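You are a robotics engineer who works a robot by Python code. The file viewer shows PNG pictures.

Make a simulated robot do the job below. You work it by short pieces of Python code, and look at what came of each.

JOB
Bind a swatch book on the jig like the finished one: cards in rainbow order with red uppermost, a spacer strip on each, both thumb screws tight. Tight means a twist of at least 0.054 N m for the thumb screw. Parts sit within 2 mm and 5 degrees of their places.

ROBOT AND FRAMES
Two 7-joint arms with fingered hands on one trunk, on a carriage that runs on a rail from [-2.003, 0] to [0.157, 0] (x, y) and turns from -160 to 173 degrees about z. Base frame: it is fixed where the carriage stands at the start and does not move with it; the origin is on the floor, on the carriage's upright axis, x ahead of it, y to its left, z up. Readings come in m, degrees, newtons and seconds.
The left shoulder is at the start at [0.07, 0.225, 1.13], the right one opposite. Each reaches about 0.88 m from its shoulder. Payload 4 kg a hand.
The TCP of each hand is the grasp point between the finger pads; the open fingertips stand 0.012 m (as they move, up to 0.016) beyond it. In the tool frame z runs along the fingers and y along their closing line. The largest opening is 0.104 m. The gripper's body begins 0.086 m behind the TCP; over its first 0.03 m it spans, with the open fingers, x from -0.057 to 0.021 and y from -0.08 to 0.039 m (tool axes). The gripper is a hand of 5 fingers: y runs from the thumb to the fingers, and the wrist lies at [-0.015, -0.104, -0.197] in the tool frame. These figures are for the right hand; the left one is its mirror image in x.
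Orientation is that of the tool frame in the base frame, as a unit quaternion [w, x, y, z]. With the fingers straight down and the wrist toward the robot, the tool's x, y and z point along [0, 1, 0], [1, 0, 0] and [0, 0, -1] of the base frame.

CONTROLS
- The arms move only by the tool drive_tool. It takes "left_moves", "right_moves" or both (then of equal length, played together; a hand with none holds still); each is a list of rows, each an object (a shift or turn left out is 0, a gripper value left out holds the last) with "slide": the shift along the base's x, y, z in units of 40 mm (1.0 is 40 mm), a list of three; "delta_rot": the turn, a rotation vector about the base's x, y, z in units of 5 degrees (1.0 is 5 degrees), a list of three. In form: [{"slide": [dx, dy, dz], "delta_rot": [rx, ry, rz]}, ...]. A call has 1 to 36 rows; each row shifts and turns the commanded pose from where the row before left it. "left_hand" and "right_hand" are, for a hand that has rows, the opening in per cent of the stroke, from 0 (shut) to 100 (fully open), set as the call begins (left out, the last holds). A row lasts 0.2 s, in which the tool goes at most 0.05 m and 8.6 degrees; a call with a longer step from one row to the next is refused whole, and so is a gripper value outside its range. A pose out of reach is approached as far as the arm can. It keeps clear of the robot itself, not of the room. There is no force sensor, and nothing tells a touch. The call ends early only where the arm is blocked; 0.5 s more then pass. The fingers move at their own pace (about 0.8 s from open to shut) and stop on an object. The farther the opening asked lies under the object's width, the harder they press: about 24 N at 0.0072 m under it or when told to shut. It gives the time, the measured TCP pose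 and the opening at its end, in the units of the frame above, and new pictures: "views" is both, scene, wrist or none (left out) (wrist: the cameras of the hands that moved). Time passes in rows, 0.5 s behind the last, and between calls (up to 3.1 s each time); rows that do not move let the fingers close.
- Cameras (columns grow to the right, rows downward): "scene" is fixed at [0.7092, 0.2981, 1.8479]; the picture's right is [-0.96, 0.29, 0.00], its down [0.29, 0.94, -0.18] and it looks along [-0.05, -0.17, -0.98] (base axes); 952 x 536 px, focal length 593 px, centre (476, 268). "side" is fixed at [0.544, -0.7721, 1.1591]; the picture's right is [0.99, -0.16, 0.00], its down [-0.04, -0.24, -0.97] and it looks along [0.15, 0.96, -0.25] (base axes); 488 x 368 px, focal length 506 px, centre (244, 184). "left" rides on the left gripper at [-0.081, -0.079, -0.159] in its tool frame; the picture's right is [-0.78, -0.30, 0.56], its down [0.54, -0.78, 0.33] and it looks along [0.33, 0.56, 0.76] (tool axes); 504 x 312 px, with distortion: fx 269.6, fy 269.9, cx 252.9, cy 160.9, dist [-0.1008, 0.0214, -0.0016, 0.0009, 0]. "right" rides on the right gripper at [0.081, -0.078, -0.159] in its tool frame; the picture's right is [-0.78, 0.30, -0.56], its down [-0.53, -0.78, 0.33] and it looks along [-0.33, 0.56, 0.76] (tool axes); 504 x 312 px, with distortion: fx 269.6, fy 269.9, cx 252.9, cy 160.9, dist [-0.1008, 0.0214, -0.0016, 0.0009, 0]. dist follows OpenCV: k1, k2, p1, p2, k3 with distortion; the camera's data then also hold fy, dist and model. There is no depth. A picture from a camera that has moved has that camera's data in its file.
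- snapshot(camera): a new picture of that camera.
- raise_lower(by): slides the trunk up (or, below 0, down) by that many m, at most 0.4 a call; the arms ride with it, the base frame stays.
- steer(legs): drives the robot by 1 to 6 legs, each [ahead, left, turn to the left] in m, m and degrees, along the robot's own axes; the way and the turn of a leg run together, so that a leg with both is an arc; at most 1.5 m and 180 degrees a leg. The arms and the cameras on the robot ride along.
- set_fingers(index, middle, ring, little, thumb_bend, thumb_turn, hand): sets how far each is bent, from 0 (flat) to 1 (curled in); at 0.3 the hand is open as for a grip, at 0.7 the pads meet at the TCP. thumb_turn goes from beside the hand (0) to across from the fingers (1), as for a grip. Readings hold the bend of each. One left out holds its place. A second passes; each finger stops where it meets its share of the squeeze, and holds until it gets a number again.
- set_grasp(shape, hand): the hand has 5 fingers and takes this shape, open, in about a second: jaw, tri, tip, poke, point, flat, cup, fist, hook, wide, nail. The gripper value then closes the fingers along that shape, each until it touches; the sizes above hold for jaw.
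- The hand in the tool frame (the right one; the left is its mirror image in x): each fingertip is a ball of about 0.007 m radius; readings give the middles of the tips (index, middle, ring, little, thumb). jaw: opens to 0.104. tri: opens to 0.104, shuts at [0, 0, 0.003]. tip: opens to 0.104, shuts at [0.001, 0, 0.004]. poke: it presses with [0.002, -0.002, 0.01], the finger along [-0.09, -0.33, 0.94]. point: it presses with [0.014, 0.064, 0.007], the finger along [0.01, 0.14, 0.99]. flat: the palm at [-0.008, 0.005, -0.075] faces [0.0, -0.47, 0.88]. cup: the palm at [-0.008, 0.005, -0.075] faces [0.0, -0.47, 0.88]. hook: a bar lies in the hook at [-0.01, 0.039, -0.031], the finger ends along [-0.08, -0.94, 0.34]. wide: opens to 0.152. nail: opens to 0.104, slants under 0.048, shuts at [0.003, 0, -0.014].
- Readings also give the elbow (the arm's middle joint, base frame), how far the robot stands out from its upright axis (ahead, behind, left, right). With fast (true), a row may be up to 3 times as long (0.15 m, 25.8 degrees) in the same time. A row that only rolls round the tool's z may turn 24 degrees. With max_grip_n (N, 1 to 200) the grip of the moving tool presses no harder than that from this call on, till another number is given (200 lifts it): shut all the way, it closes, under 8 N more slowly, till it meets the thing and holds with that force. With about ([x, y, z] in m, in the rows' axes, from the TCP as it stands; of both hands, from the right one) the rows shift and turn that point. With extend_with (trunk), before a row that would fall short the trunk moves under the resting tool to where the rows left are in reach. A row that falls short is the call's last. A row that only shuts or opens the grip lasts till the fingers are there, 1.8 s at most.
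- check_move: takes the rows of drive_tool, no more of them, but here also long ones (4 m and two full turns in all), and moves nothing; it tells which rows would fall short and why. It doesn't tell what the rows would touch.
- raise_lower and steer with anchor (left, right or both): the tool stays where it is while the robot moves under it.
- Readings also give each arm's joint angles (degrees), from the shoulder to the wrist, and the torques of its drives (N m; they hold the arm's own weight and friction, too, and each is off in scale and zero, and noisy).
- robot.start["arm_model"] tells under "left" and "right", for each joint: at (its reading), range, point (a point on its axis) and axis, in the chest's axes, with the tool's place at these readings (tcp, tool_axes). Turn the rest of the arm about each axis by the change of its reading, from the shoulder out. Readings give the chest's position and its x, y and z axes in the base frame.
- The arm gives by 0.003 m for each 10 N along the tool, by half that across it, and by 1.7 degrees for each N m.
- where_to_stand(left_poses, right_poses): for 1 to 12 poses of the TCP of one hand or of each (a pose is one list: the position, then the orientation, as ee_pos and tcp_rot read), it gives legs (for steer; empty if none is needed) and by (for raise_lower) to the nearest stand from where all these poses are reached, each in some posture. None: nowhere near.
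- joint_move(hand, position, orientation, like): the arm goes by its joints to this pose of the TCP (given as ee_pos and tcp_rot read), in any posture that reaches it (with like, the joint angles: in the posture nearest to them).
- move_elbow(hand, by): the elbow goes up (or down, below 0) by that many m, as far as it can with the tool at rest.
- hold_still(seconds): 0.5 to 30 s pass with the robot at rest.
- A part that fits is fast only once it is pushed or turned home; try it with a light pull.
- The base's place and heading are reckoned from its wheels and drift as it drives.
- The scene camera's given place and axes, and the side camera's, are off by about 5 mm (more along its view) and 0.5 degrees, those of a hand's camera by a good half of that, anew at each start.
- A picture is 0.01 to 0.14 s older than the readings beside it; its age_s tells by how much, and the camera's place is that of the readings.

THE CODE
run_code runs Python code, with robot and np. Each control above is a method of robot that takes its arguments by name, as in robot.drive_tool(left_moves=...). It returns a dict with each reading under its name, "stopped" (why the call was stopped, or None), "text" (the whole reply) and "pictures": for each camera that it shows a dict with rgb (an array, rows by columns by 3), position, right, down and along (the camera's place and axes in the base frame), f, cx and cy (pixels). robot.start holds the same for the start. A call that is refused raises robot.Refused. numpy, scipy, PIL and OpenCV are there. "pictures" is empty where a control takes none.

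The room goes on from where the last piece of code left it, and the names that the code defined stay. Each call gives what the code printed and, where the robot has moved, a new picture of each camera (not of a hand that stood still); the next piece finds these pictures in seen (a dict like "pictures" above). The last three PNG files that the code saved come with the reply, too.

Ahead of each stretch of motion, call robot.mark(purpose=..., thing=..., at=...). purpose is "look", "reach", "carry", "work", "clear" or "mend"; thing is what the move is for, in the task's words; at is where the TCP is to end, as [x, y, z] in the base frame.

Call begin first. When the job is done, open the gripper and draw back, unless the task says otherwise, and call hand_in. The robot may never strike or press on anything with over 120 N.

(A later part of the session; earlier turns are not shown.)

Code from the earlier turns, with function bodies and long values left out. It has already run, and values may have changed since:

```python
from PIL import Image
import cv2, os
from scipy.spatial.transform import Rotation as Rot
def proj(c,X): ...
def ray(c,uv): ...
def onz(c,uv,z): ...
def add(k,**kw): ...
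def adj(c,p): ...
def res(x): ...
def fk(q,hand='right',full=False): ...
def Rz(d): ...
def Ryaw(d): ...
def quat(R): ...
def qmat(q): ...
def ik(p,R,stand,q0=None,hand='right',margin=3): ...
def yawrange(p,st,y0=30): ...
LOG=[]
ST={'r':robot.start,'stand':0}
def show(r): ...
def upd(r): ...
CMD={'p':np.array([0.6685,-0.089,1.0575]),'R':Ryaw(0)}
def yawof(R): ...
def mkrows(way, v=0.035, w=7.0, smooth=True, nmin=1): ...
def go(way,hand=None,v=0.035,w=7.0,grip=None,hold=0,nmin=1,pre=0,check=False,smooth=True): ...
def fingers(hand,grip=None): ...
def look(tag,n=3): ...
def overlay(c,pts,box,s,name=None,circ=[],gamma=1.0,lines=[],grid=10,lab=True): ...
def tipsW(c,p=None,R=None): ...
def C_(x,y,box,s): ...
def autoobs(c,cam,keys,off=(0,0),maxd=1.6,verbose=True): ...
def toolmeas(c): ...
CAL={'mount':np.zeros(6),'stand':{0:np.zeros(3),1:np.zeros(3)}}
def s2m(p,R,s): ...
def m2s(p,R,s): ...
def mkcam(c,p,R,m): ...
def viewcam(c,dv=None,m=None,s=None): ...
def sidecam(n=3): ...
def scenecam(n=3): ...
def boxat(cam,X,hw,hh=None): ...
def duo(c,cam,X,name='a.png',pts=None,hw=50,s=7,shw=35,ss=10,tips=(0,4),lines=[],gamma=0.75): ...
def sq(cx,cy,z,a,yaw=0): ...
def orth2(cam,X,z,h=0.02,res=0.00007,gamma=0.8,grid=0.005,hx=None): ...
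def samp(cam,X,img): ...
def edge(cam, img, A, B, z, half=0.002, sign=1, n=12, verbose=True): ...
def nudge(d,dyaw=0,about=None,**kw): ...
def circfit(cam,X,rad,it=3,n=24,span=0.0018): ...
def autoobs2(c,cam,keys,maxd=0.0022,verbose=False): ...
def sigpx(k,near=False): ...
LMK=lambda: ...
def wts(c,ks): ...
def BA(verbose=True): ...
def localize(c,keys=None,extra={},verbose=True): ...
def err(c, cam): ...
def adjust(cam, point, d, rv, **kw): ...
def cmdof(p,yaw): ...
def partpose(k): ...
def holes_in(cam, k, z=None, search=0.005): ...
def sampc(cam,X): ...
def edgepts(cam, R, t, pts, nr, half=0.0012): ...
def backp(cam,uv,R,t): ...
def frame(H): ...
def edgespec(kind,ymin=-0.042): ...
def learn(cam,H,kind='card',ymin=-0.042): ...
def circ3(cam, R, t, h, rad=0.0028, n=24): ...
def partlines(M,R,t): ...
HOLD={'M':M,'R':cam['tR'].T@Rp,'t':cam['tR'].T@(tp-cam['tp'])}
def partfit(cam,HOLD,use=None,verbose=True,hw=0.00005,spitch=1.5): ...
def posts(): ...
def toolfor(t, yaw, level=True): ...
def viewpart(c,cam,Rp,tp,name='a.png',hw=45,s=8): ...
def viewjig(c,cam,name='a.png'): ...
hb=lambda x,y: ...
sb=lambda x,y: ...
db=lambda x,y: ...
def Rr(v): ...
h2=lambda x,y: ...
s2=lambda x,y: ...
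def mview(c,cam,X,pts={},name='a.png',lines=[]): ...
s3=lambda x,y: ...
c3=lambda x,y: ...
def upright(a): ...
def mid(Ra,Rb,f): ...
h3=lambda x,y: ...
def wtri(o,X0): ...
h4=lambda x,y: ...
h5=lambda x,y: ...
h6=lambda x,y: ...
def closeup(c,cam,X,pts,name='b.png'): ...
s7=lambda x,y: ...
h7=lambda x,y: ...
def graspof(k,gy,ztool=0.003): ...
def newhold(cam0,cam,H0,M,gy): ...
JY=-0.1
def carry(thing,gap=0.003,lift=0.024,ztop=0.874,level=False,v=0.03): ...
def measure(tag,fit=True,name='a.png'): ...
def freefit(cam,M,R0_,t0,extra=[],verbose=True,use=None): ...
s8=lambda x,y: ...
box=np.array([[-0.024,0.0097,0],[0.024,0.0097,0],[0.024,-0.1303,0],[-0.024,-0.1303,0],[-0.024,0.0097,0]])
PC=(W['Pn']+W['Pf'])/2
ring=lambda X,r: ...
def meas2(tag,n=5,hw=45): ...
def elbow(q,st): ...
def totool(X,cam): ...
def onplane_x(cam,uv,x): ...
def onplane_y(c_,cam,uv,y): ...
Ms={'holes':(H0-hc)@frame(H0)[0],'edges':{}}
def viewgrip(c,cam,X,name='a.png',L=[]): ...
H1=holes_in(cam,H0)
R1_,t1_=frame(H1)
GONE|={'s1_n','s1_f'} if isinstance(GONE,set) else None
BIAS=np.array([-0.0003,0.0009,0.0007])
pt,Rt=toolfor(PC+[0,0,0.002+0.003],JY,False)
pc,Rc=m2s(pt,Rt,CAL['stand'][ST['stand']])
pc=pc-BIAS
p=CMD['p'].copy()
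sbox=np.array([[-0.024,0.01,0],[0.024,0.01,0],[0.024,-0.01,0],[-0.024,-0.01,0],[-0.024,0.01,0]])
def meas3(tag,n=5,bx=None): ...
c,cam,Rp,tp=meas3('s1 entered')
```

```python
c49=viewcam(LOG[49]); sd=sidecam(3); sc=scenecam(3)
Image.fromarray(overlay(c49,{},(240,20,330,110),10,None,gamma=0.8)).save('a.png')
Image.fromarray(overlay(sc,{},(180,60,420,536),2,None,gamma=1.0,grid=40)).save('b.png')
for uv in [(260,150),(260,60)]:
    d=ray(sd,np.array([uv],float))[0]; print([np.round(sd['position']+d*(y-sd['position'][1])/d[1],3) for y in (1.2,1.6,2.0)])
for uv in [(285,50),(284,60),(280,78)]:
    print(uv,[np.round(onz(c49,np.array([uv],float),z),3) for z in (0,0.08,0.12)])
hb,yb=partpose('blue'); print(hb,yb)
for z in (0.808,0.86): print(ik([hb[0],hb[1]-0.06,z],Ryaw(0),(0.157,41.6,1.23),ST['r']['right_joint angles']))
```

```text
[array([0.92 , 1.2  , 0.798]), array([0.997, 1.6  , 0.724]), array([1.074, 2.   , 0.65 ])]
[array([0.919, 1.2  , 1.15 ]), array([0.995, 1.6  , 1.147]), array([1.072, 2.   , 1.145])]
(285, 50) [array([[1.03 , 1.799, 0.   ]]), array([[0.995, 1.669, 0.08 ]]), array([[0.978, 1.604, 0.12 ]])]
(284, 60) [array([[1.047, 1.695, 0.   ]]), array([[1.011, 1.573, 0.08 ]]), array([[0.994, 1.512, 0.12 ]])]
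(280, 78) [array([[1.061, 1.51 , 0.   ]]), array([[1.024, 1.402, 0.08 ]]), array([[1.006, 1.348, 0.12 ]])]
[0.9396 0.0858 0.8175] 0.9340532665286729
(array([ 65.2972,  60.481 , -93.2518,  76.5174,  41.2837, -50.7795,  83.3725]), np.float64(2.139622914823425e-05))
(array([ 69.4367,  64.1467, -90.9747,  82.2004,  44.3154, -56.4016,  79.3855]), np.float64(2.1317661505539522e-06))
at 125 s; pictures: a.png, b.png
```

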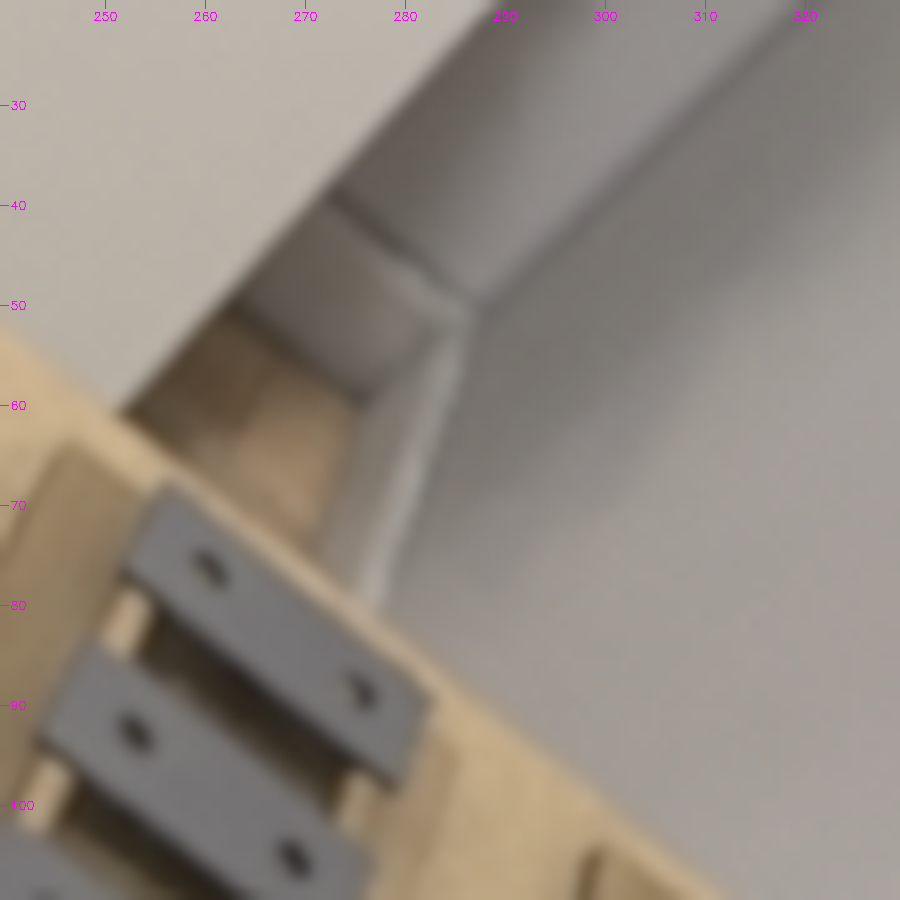

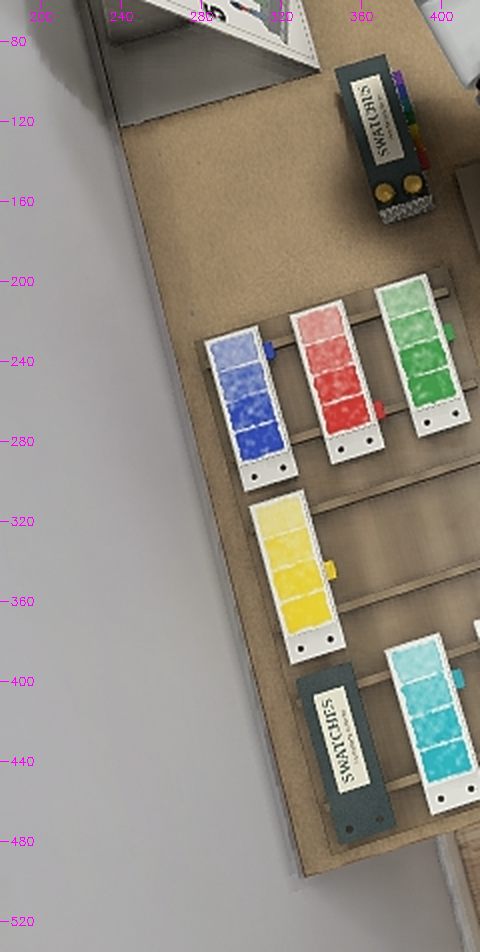

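```python
def planeint(obs):
    # vertical line seen in several pictures: intersect the rays' ground tracks
    A=[];b=[]
    for c_,uv in obs:
        d=ray(c_,np.array([uv],float))[0][:2]; n=np.array([-d[1],d[0]])/np.linalg.norm(d); A.append(n); b.append(n@c_['position'][:2])
    x=np.linalg.lstsq(np.array(A),np.array(b),rcond=None)[0]; return x,np.array(A)@x-b
print('corner',planeint([(sd,(260,150)),(sd,(260,60)),(c49,(287,50)),(c49,(320,21))]))
print('skirt bottom',onz(c49,np.array([[275.5,60],[270.5,75],[263,50]]),0))
print('skirt top', [onz(c49,np.array([[287,50.5],[278,80],[282,51.5]]),z) for z in (0.08,0.1)])
print('table edge',onz(sc,np.array([[240,123],[331,497],[272,255]]),0.801))
print('strip edge',[onz(sc,np.array([[234,123],[326,504],[266.5,255]]),z) for z in (0.801,0.78)])
Image.fromarray(np.hstack([overlay(sc,{},(300,450,360,520),12,None,gamma=1.0),overlay(sd,{},(330,190,400,260),12,None,gamma=1.0)])).save('a.png')
c52=viewcam(LOG[52]); print('index back',onplane_x(cam,(0,0),0) is None, [np.round(c52['tR'].T@(sd['position']+ray(sd,np.array([uv],float))[0]*((0.2128-sd['position'][1])/ray(sd,np.array([uv],float))[0][1])-c52['tp']),4) for uv in [(258.5,212.5),(254.5,225)]])
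c56=cam; print([np.round(onplane_x(sd,(0,0),0),1) is None] if False else '', [np.round(cam['tR'].T@(sd['position']+ray(sd,np.array([uv],float))[0]*((0.127-sd['position'][1])/ray(sd,np.array([uv],float))[0][1])-cam['tp']),4) for uv in [(266.8,208),(261.2,220.5)]])
```

```text
corner (array([1.0036, 1.6408]), array([ 0.0011, -0.0005, -0.0064,  0.0058]))
skirt bottom [[0.9886 1.6322 0.    ]
 [0.9922 1.4731 0.    ]
 [0.8823 1.6307 0.    ]]
skirt top [array([[1.0098, 1.6794, 0.08  ],
       [1.0163, 1.3749, 0.08  ],
       [0.9788, 1.6325, 0.08  ]]), array([[1.0009, 1.6467, 0.1   ],
       [1.0072, 1.3485, 0.1   ],
       [0.9706, 1.6007, 0.1   ]])]
table edge [[ 0.9959 -0.2719  0.801 ]
 [ 0.9985  0.4176  0.801 ]
 [ 0.9971 -0.0104  0.801 ]]
strip edge [array([[ 1.0066, -0.2752,  0.801 ],
       [ 1.0092,  0.4258,  0.801 ],
       [ 1.0065, -0.0132,  0.801 ]]), array([[ 1.0127, -0.2868,  0.78  ],
       [ 1.0154,  0.4284,  0.78  ],
       [ 1.0126, -0.0196,  0.78  ]])]
index back False [array([ 0.0018,  0.0616, -0.0426]), array([ 0.0015,  0.0532, -0.0158])]
 [array([ 0.0014,  0.0607, -0.0422]), array([ 0.0013,  0.05  , -0.018 ])]
at 125 s; pictures: a.png
```

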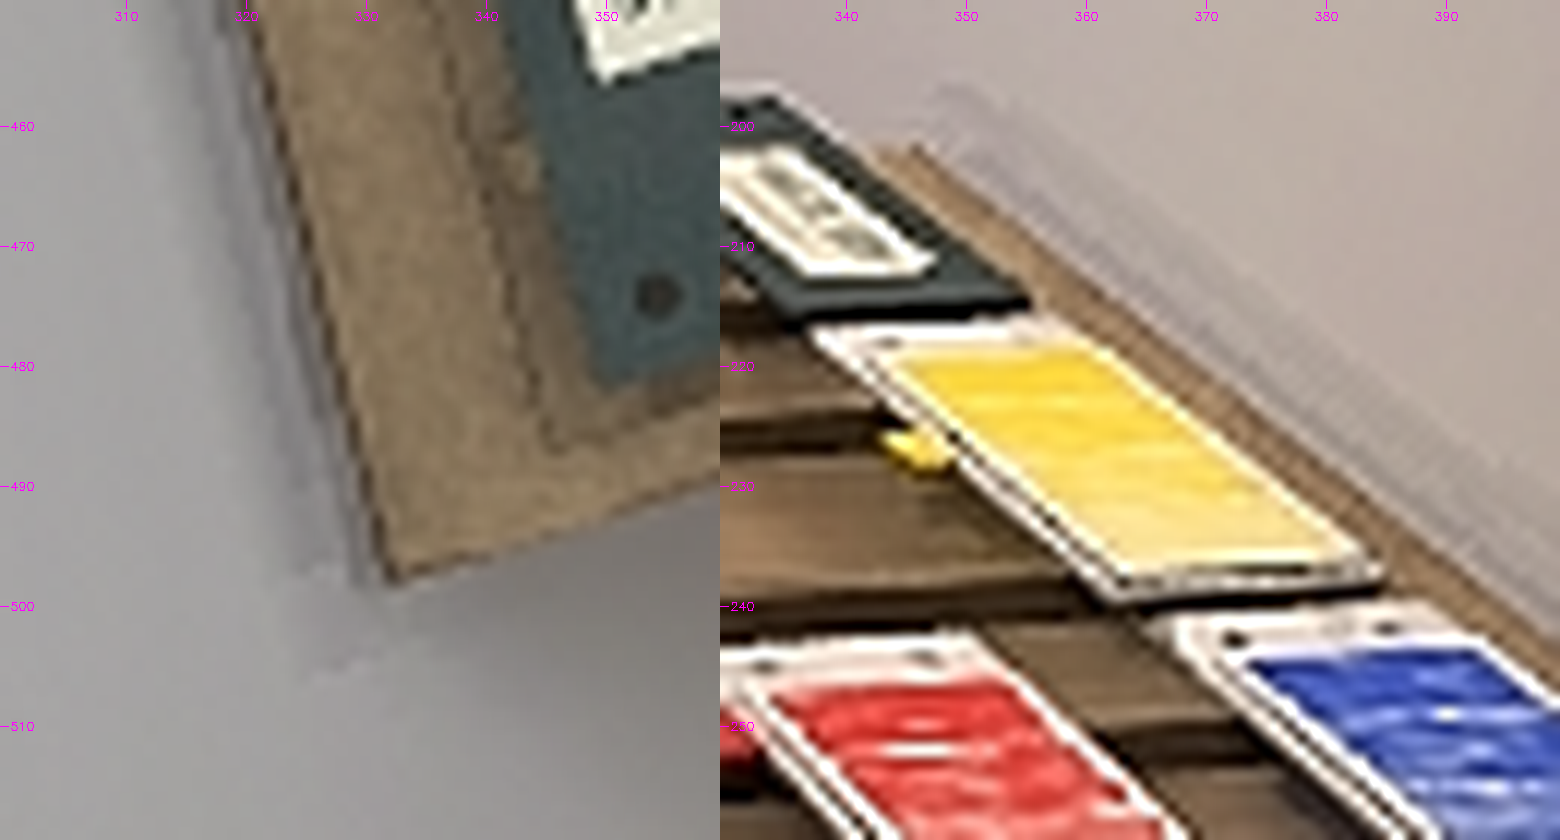

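```python
sc=scenecam(12); c50=viewcam(LOG[50])
def strip(c_,xs,ys,z):
    X,Y=np.meshgrid(xs,ys); P=np.c_[X.ravel(),Y.ravel(),np.full(X.size,z)]; uv=proj(c_,P).astype(np.float32)
    im=cv2.remap(c_['rgb'].astype(np.float32),uv[:,0].reshape(X.shape),uv[:,1].reshape(X.shape),cv2.INTER_CUBIC); return im
xs=np.arange(0.94,1.10,0.0005)
import matplotlib; 
outs=[]
for c_,ys in ((sc,np.arange(0.68,0.80,0.002)),(c49,np.arange(1.48,1.60,0.002))):
    im=strip(c_,xs,ys,0); pr=im.mean(0); g=np.gradient(pr.mean(1)); gc=np.gradient(pr[:,0]-pr[:,2])
    print([(round(xs[i],4),round(float(g[i]),2)) for i in range(2,len(xs)-2) if abs(g[i])>0.25 and abs(g[i])>=abs(g[i-2:i+3]).max()])
    print('  colour',[(round(xs[i],4),round(float(gc[i]),2)) for i in range(2,len(xs)-2) if abs(gc[i])>0.3 and abs(gc[i])>=abs(gc[i-2:i+3]).max()], c_['position'])
    im=cv2.resize(np.clip(im*1.3,0,255).astype(np.uint8),None,fx=4,fy=4,interpolation=cv2.INTER_CUBIC)
    for x in np.arange(0.95,1.1,0.01): cv2.line(im,(int((x-0.94)/0.0005*4),0),(int((x-0.94)/0.0005*4),12),(255,0,255),1); cv2.putText(im,'%.2f'%x,(int((x-0.94)/0.0005*4)-12,24),0,0.4,(255,0,255),1)
    outs.append(im)
Image.fromarray(np.vstack(outs)).save('a.png')
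```

```text
Traceback (most recent call last):
  File "code96", line 6, in <module>
    import matplotlib;
    ^^^^^^^^^^^^^^^^^
ModuleNotFoundError: No module named 'matplotlib'
at 125 s; pictures: none, as the robot has not moved
```

```python
outs=[]
for c_,ys in ((sc,np.arange(0.68,0.80,0.002)),(c49,np.arange(1.48,1.60,0.002))):
    im=strip(c_,xs,ys,0); pr=im.mean(0); g=np.gradient(pr.mean(1)); gc=np.gradient(pr[:,0]-pr[:,2])
    print([(round(float(xs[i]),4),round(float(g[i]),2)) for i in range(2,len(xs)-2) if abs(g[i])>0.25 and abs(g[i])>=abs(g[i-2:i+3]).max()])
    print('  colour',[(round(float(xs[i]),4),round(float(gc[i]),2)) for i in range(2,len(xs)-2) if abs(gc[i])>0.3 and abs(gc[i])>=abs(gc[i-2:i+3]).max()], c_['position'])
    im=cv2.resize(np.clip(im*1.3,0,255).astype(np.uint8),None,fx=4,fy=4,interpolation=cv2.INTER_CUBIC)
    for x in np.arange(0.95,1.1,0.01): cv2.line(im,(int((x-0.94)/0.0005*4),0),(int((x-0.94)/0.0005*4),12),(255,0,255),1); cv2.putText(im,'%.2f'%x,(int((x-0.94)/0.0005*4)-12,24),0,0.4,(255,0,255),1)
    outs.append(im)
Image.fromarray(np.vstack(outs)).save('a.png')
```

```text
[(0.9795, -0.29), (0.9915, -0.35), (0.9965, 0.27), (1.019, -0.28), (1.026, -0.29)]
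  colour [] [0.7065 0.2985 1.836 ]
[(0.9415, 0.26), (0.9865, -0.45), (1.0, 0.47), (1.0285, 1.04), (1.03, 1.05), (1.0485, -1.36), (1.0515, -1.23), (1.063, 0.33), (1.0645, 0.35)]
  colour [(0.988, -0.61), (0.9895, -0.61)] [0.5817 0.1035 1.0425]
at 125 s; pictures: a.png
```

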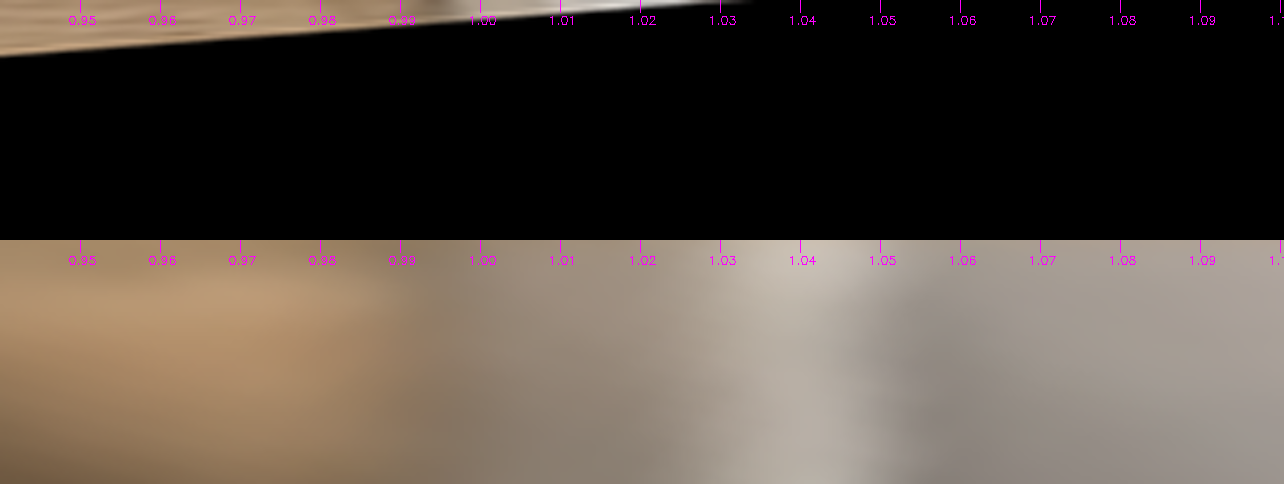

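```python
outs=[]
for c_,ys in ((sc,np.arange(0.56,0.67,0.002)),(c49,np.arange(1.48,1.60,0.002))):
    im=strip(c_,xs,ys,0); pr=im[len(im)//3:].mean(0); g=np.gradient(pr.mean(1)); gc=np.gradient(pr[:,0]-pr[:,2])
    print([(round(float(xs[i]),4),round(float(g[i]),2)) for i in range(2,len(xs)-2) if abs(g[i])>0.25 and abs(g[i])>=abs(g[max(0,i-4):i+5]).max()])
    print('  colour',[(round(float(xs[i]),4),round(float(gc[i]),2)) for i in range(2,len(xs)-2) if abs(gc[i])>0.3 and abs(gc[i])>=abs(gc[max(0,i-4):i+5]).max()], c_['position'])
    im=cv2.resize(np.clip(im*1.3,0,255).astype(np.uint8),None,fx=4,fy=4,interpolation=cv2.INTER_CUBIC)
    for x in np.arange(0.95,1.1,0.01): cv2.line(im,(int((x-0.94)/0.0005*4),0),(int((x-0.94)/0.0005*4),12),(255,0,255),1); cv2.putText(im,'%.2f'%x,(int((x-0.94)/0.0005*4)-12,24),0,0.4,(255,0,255),1)
    outs.append(im)
Image.fromarray(np.vstack(outs)).save('a.png')
```

```text
[(0.9755, 0.38), (0.981, -1.67), (0.985, 1.14), (0.991, -3.39), (0.996, 5.46), (1.009, 2.55), (1.016, 1.29), (1.02, -2.96), (1.0245, -2.3), (1.0285, 1.38), (1.0725, -0.27), (1.0775, -0.31), (1.0875, -0.25), (1.0925, -0.27)]
  colour [(0.9935, -1.03), (1.0085, -0.93), (1.0165, -0.5), (1.027, 0.58)] [0.7065 0.2985 1.836 ]
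[(0.945, 0.34), (0.957, 0.26), (0.9865, -0.37), (1.001, 0.42), (1.03, 1.03), (1.0485, -1.41), (1.0645, 0.39)]
  colour [(0.9895, -0.62)] [0.5817 0.1035 1.0425]
at 125 s; pictures: a.png
```

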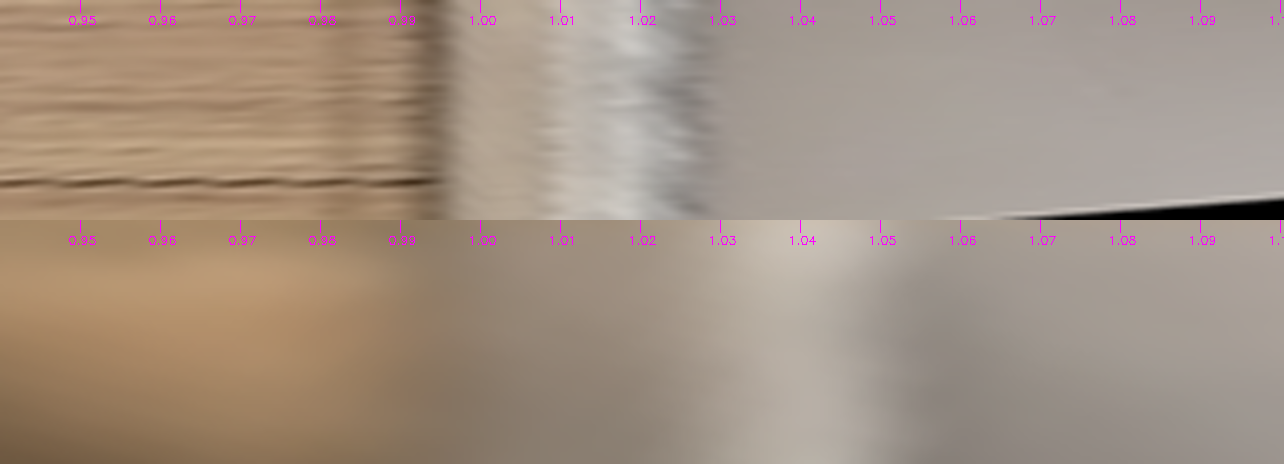

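```python
p=CMD['p']+[0,0,-0.013]
robot.mark(purpose='carry',thing='spacer strip',at=[float(x) for x in p])
go((p,CMD['R']),nmin=3)
hb,yb=partpose('blue'); GY=-0.062
g=hb+Rz(yb)@[0,GY-0.001,0]; g[2]=0.8078; Rg=Rr([0,-1.5,0])@Ryaw(yb); print(g)
robot.mark(purpose='clear',thing='spacer strip',at=[float(x) for x in p+[0,0,0.034]])
go((p+[0,0,0.034],CMD['R']),hand=50,pre=2,v=0.015)
c=look('spacer 1 placed',n=4); cam=localize(c); viewjig(c,cam,'b.png')
```

```text
t 125.9 stop None p [0.6679 0.1253 0.8285] yaw 0.16 tilt 0.16 0.16 w 0.0421 q [60.3, 51.0, -94.5, 118.9, 26.2, -92.3, 117.7] chest [0.1571, 0.0001, 1.2302]
   rows 3 meas-cmd mm [-0.2255  0.4164 -0.3656]
[0.9406 0.0228 0.8078]
t 127.7 stop None p [0.6674 0.1245 0.8635] yaw 0.16 tilt -0.00 0.16 w 0.0523 q [63.9, 52.5, -93.1, 122.9, 30.0, -95.5, 116.6] chest [0.1571, -0.0, 1.2298]
   rows 5 meas-cmd mm [-0.7255 -0.3836  0.6344]
look 57 spacer 1 placed
 loc spacer 1 placed blue_f blue_n j_lf j_ln red_f red_n s0_f s0_n s2_f s2_n s3_f s3_n rms 0.08
   tcp(map) [0.6667 0.125  0.8642] true-cmd [-1.4  0.2  1.3] [0.14 0.02 0.12]
at 128 s; pictures: scene, right, side, b.png
```

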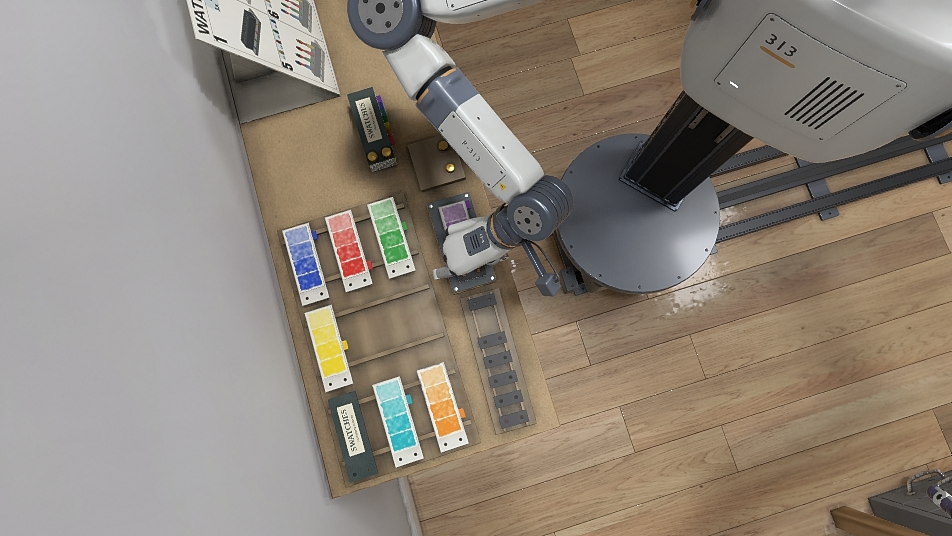

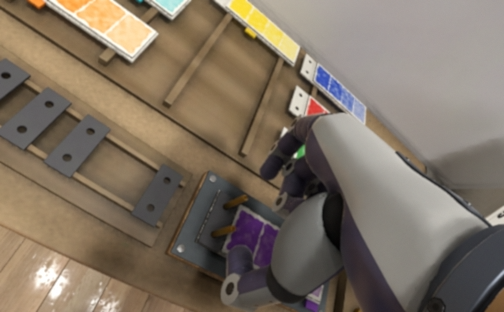

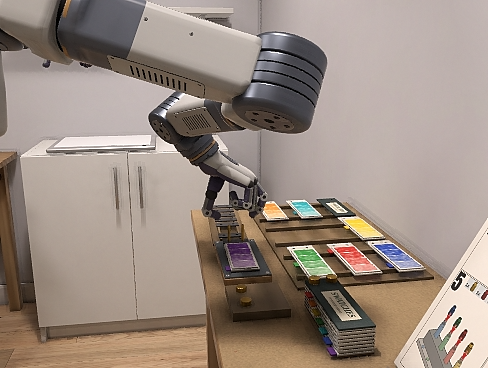

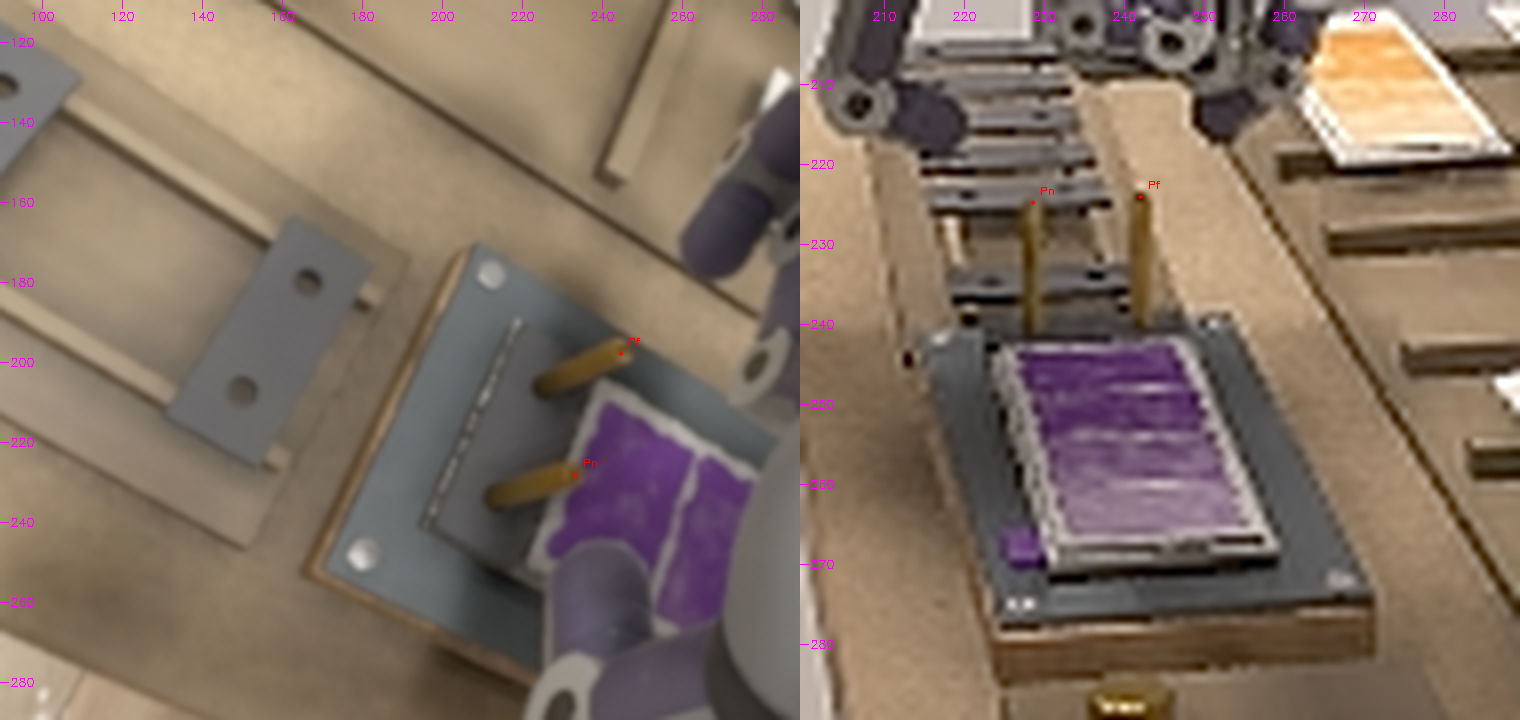

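```python
st=(0.157,41.6,1.23); print(elbow(ik(g,Rg,st,ST['r']['right_joint angles'])[0],st))
robot.mark(purpose='reach',thing='blue card',at=[float(x) for x in g])
h=g+[-0.004,-0.001,0.019]
go([([0.80,0.07,0.866],Rg),(h+[-0.008,0.003,0.014],Rg),(h,Rg)],v=0.04)
print(ST['r']['right_fingertips'])
c=look('hover blue',n=5); cam=localize(c); H0=holes_in(cam,'blue'); Mc=learn(cam,H0)
def viewcard(c,cam,Rp,tp,name='a.png',X=None):
    T=tipsW(c,cam['tp'],cam['tR']); circ=[(T[i],0.007) for i in (0,4)]; L=[box@Rp.T+tp]
    a=overlay(cam,{},(140,120,310,290),6,None,circ,gamma=0.65,grid=20,lines=L)
    sd=sidecam(5); b=overlay(sd,{},boxat(sd,cam['tp']+[0,0,0.01] if X is None else X,42),12,None,circ,gamma=0.7,lines=L); h_=min(len(a),len(b))
    Image.fromarray(np.hstack([a[:h_],b[:h_]])).save(name)
viewcard(c,cam,*frame(H0))
```

```text
[ 0.6726 -0.2287  1.1524]
t 130.1 stop None p [0.9381 0.0223 0.8286] yaw 0.81 tilt -1.46 0.31 w 0.0523 q [66.0, 63.5, -91.7, 81.0, 39.9, -52.4, 83.0] chest [0.157, 0.0003, 1.2282]
   rows 10 meas-cmd mm [1.4845 0.5201 1.8   ]
[[0.0006, 0.0328, -0.0111], [-0.0093, -0.0043, -0.0487], [-0.025, -0.0064, -0.0548], [-0.0353, -0.0078, -0.0611], [-0.0001, -0.0341, -0.0117]]
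look 58 hover blue
 loc hover blue blue_f blue_n red_f rms 0.04
   tcp(map) [0.9374 0.0214 0.8283] true-cmd [ 0.8 -0.3  1.5] [ 0.18 -0.02 -0.02]
   hole [0.9267 0.0856 0.8175] r 2.60 e 0.02 con 15.3
   hole [0.9527 0.086  0.8175] r 2.50 e 0.06 con 15.6
   spacing 25.97 yaw 0.89
   edge far 24.29 mm slope 0.23 deg rms 0.10
   edge near -24.42 mm slope 0.22 deg rms 0.16
   edge end 10.23 mm slope -0.05 deg rms 0.02
at 130 s; pictures: scene, right, side
```

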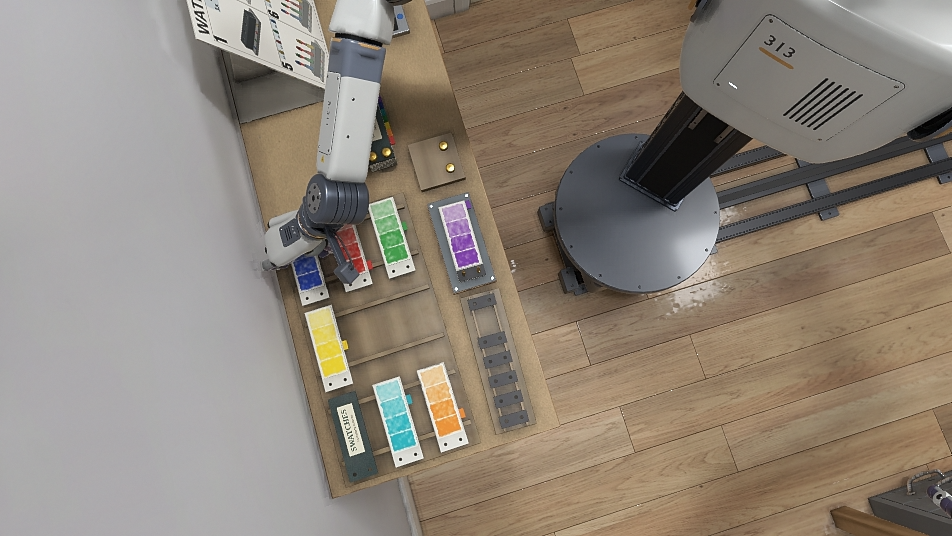

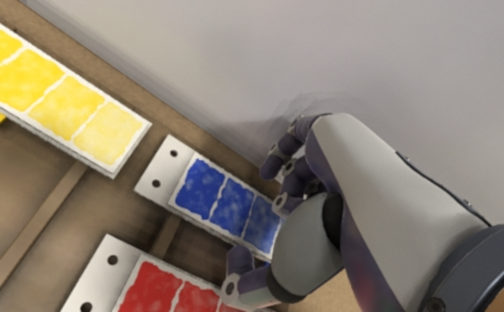

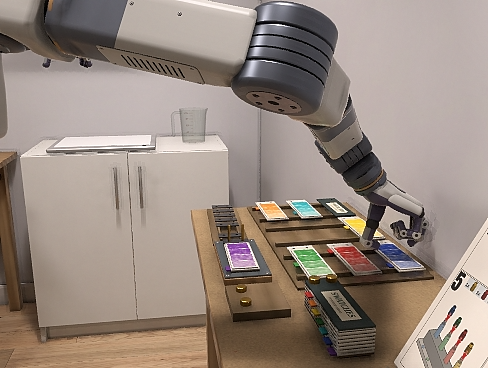

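```python
def viewcard(c,cam,Rp,tp,name='a.png',X=None):
    T=tipsW(c,cam['tp'],cam['tR']); circ=[(T[i],0.007) for i in (0,4)]; L=[box@Rp.T+tp]
    a=overlay(cam,{},(140,120,310,290),5,None,circ,gamma=0.65,grid=20,lines=L)
    sd=sidecam(5); b=overlay(sd,{},boxat(sd,cam['tp']+[0,0,0.01] if X is None else X,43),10,None,circ,gamma=0.7,lines=L); h_=min(len(a),len(b))
    Image.fromarray(np.hstack([a[:h_],b[:h_]])).save(name)
viewcard(c,cam,*frame(H0))
```

```text
at 130 s; pictures: a.png
```

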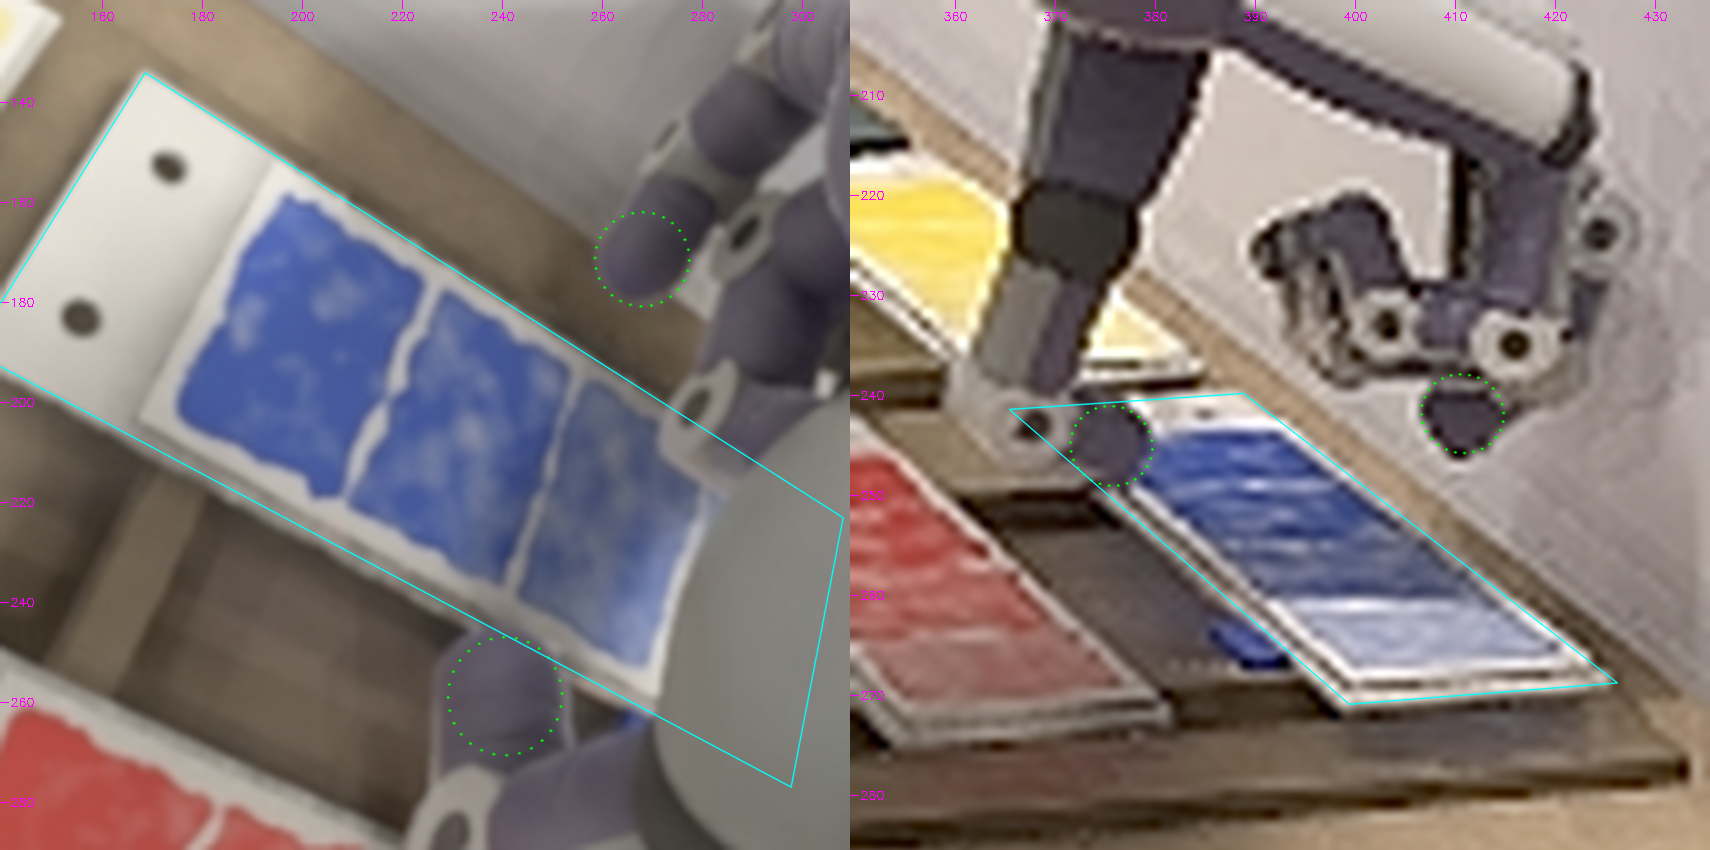

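```python
cam0=cam; Rh,hc=frame(H0); yw=np.degrees(np.arctan2(Rh[1,0],Rh[0,0]))
tgt=np.array([0.9408,hc[1]+GY-0.001,0.8080]); R1=Rr([0,-0.5,0])@Ryaw(yw); off=cam['tp']-CMD['p']; off[2]-=0.0003
go([(tgt-off+[0,0,0.011],R1),(tgt-off,R1)],nmin=4)
c=look('at blue',n=5); cam=localize(c); print(1000*(cam['tp']-tgt)); H1=holes_in(cam,H0)
viewcard(c,cam,*frame(H1))
```

```text
t 131.2 stop None p [0.9406 0.0243 0.8068] yaw 0.97 tilt -0.49 -0.00 w 0.0523 q [64.3, 61.1, -91.7, 77.0, 40.4, -50.4, 82.4] chest [0.1569, 0.0004, 1.2282]
   rows 4 meas-cmd mm [0.5497 1.1404 0.0192]
look 59 at blue
 loc at blue blue_f blue_n red_f rms 0.03
   tcp(map) [0.9403 0.0238 0.807 ] true-cmd [0.2 0.8 0.2] [ 0.01 -0.04  0.06]
[-0.5269  1.0596 -0.9722]
   hole [0.9267 0.0856 0.8175] r 2.61 e 0.03 con 15.2
   hole [0.9528 0.0859 0.8175] r 2.55 e 0.03 con 17.2
   spacing 26.11 yaw 0.65
at 131 s; pictures: scene, right, side, a.png
```

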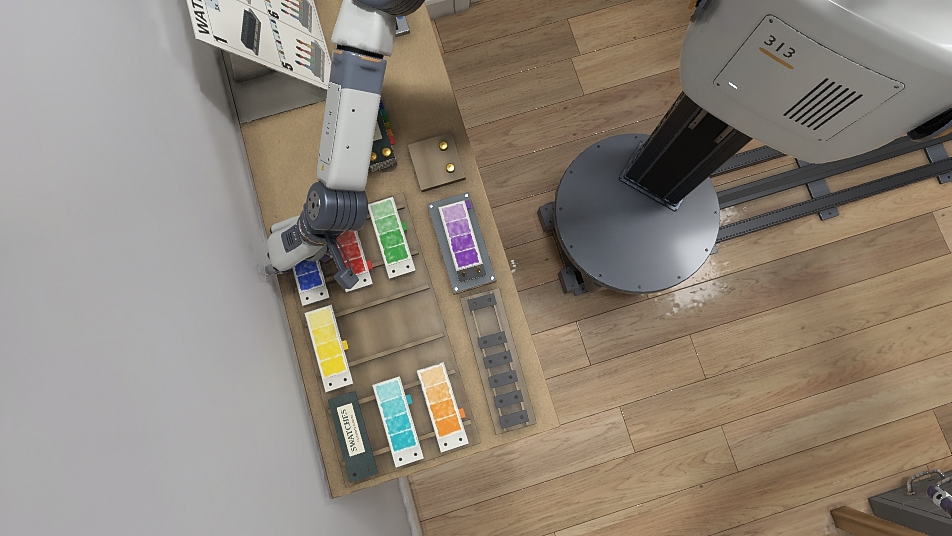

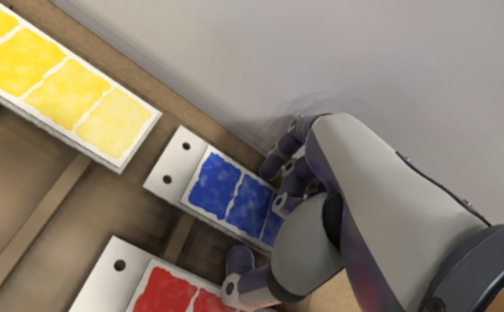

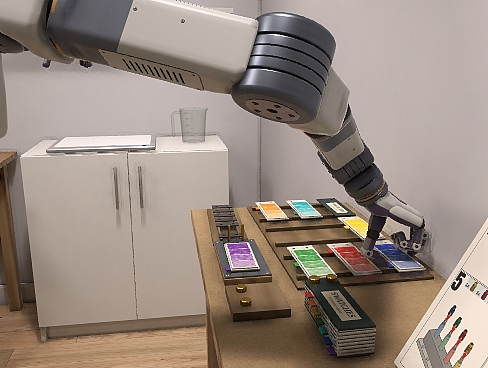

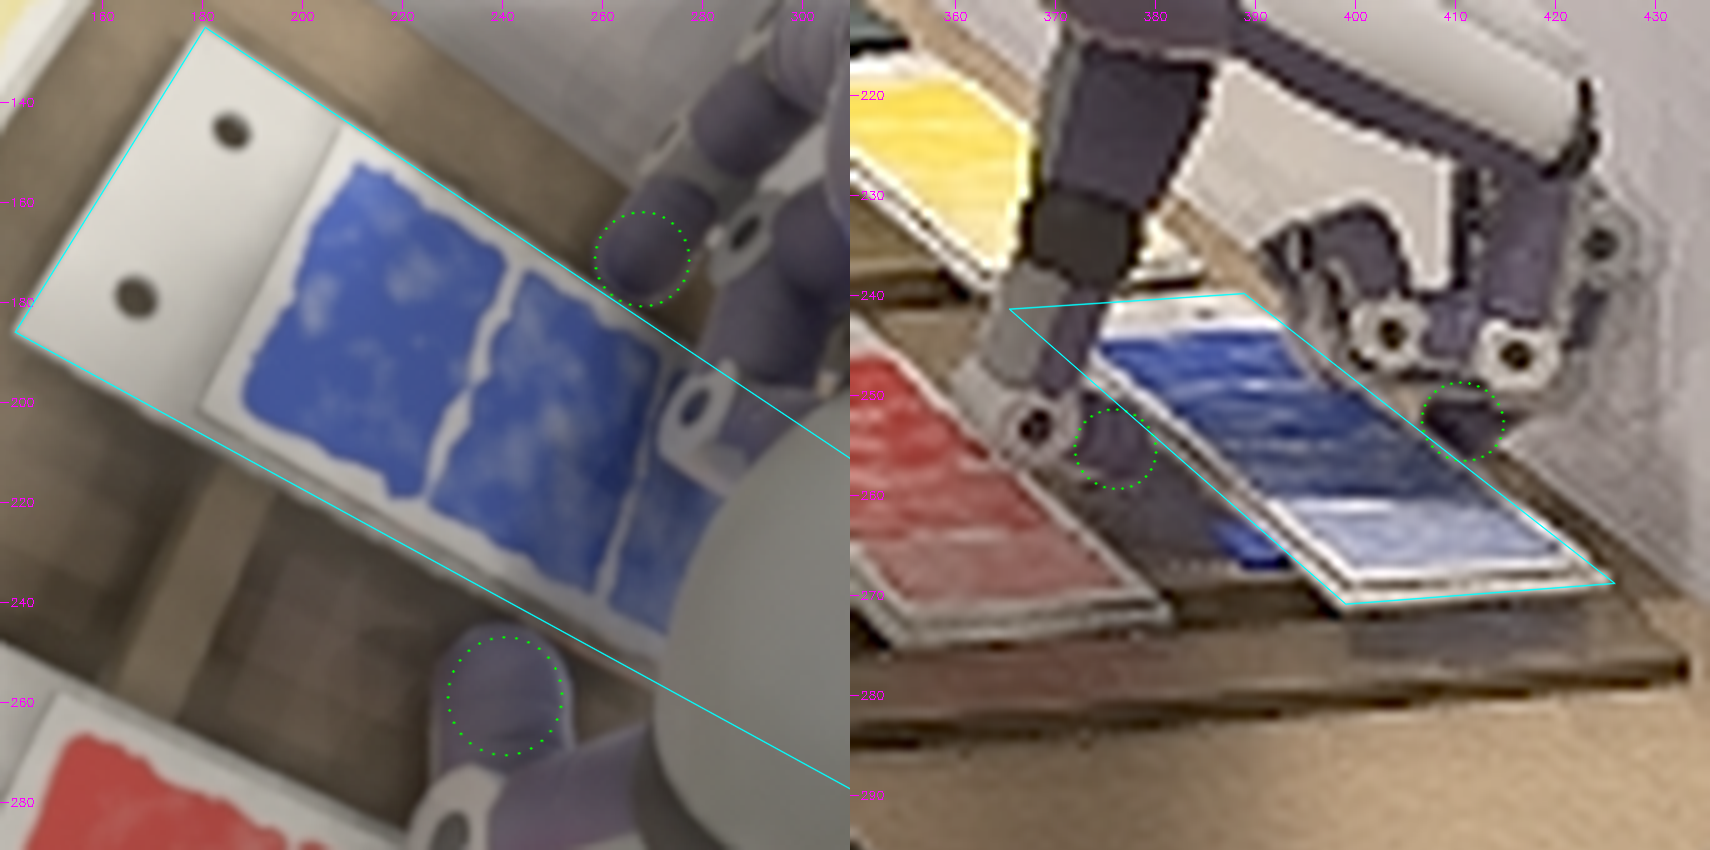

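```python
fingers(0,5)
c=look('blue gripped',n=5); cam=localize(c,keys=[k for k in LMK() if not k.startswith('blue')]); H1=holes_in(cam,H0)
viewcard(c,cam,*frame(H1))
```

```text
t 132.1 stop None p [0.9412 0.024  0.8078] yaw 0.97 tilt -0.49 -0.00 w 0.0421 q [64.4, 61.2, -91.7, 77.1, 40.4, -50.4, 82.4] chest [0.1567, 0.0005, 1.2282]
   tips [[0.0017, 0.0279, -0.0135], [-0.0094, -0.0045, -0.0501], [-0.0247, -0.0068, -0.0577], [-0.036, -0.008, -0.063], [0.0014, -0.029, -0.0148]] [0.63, 0.95, 0.97, 0.98, 0.41, 1.0]
look 60 blue gripped
 loc blue gripped red_f rms 0.01
   tcp(map) [0.9403 0.0238 0.8078] true-cmd [0.3 0.8 1. ] [-0.03 -0.03 -0.  ]
   hole [0.926  0.0856 0.8175] r 2.61 e 0.03 con 15.8
   hole [0.952  0.0861 0.8175] r 2.54 e 0.03 con 18.9
   spacing 25.97 yaw 1.00
at 132 s; pictures: scene, right, side, a.png
```

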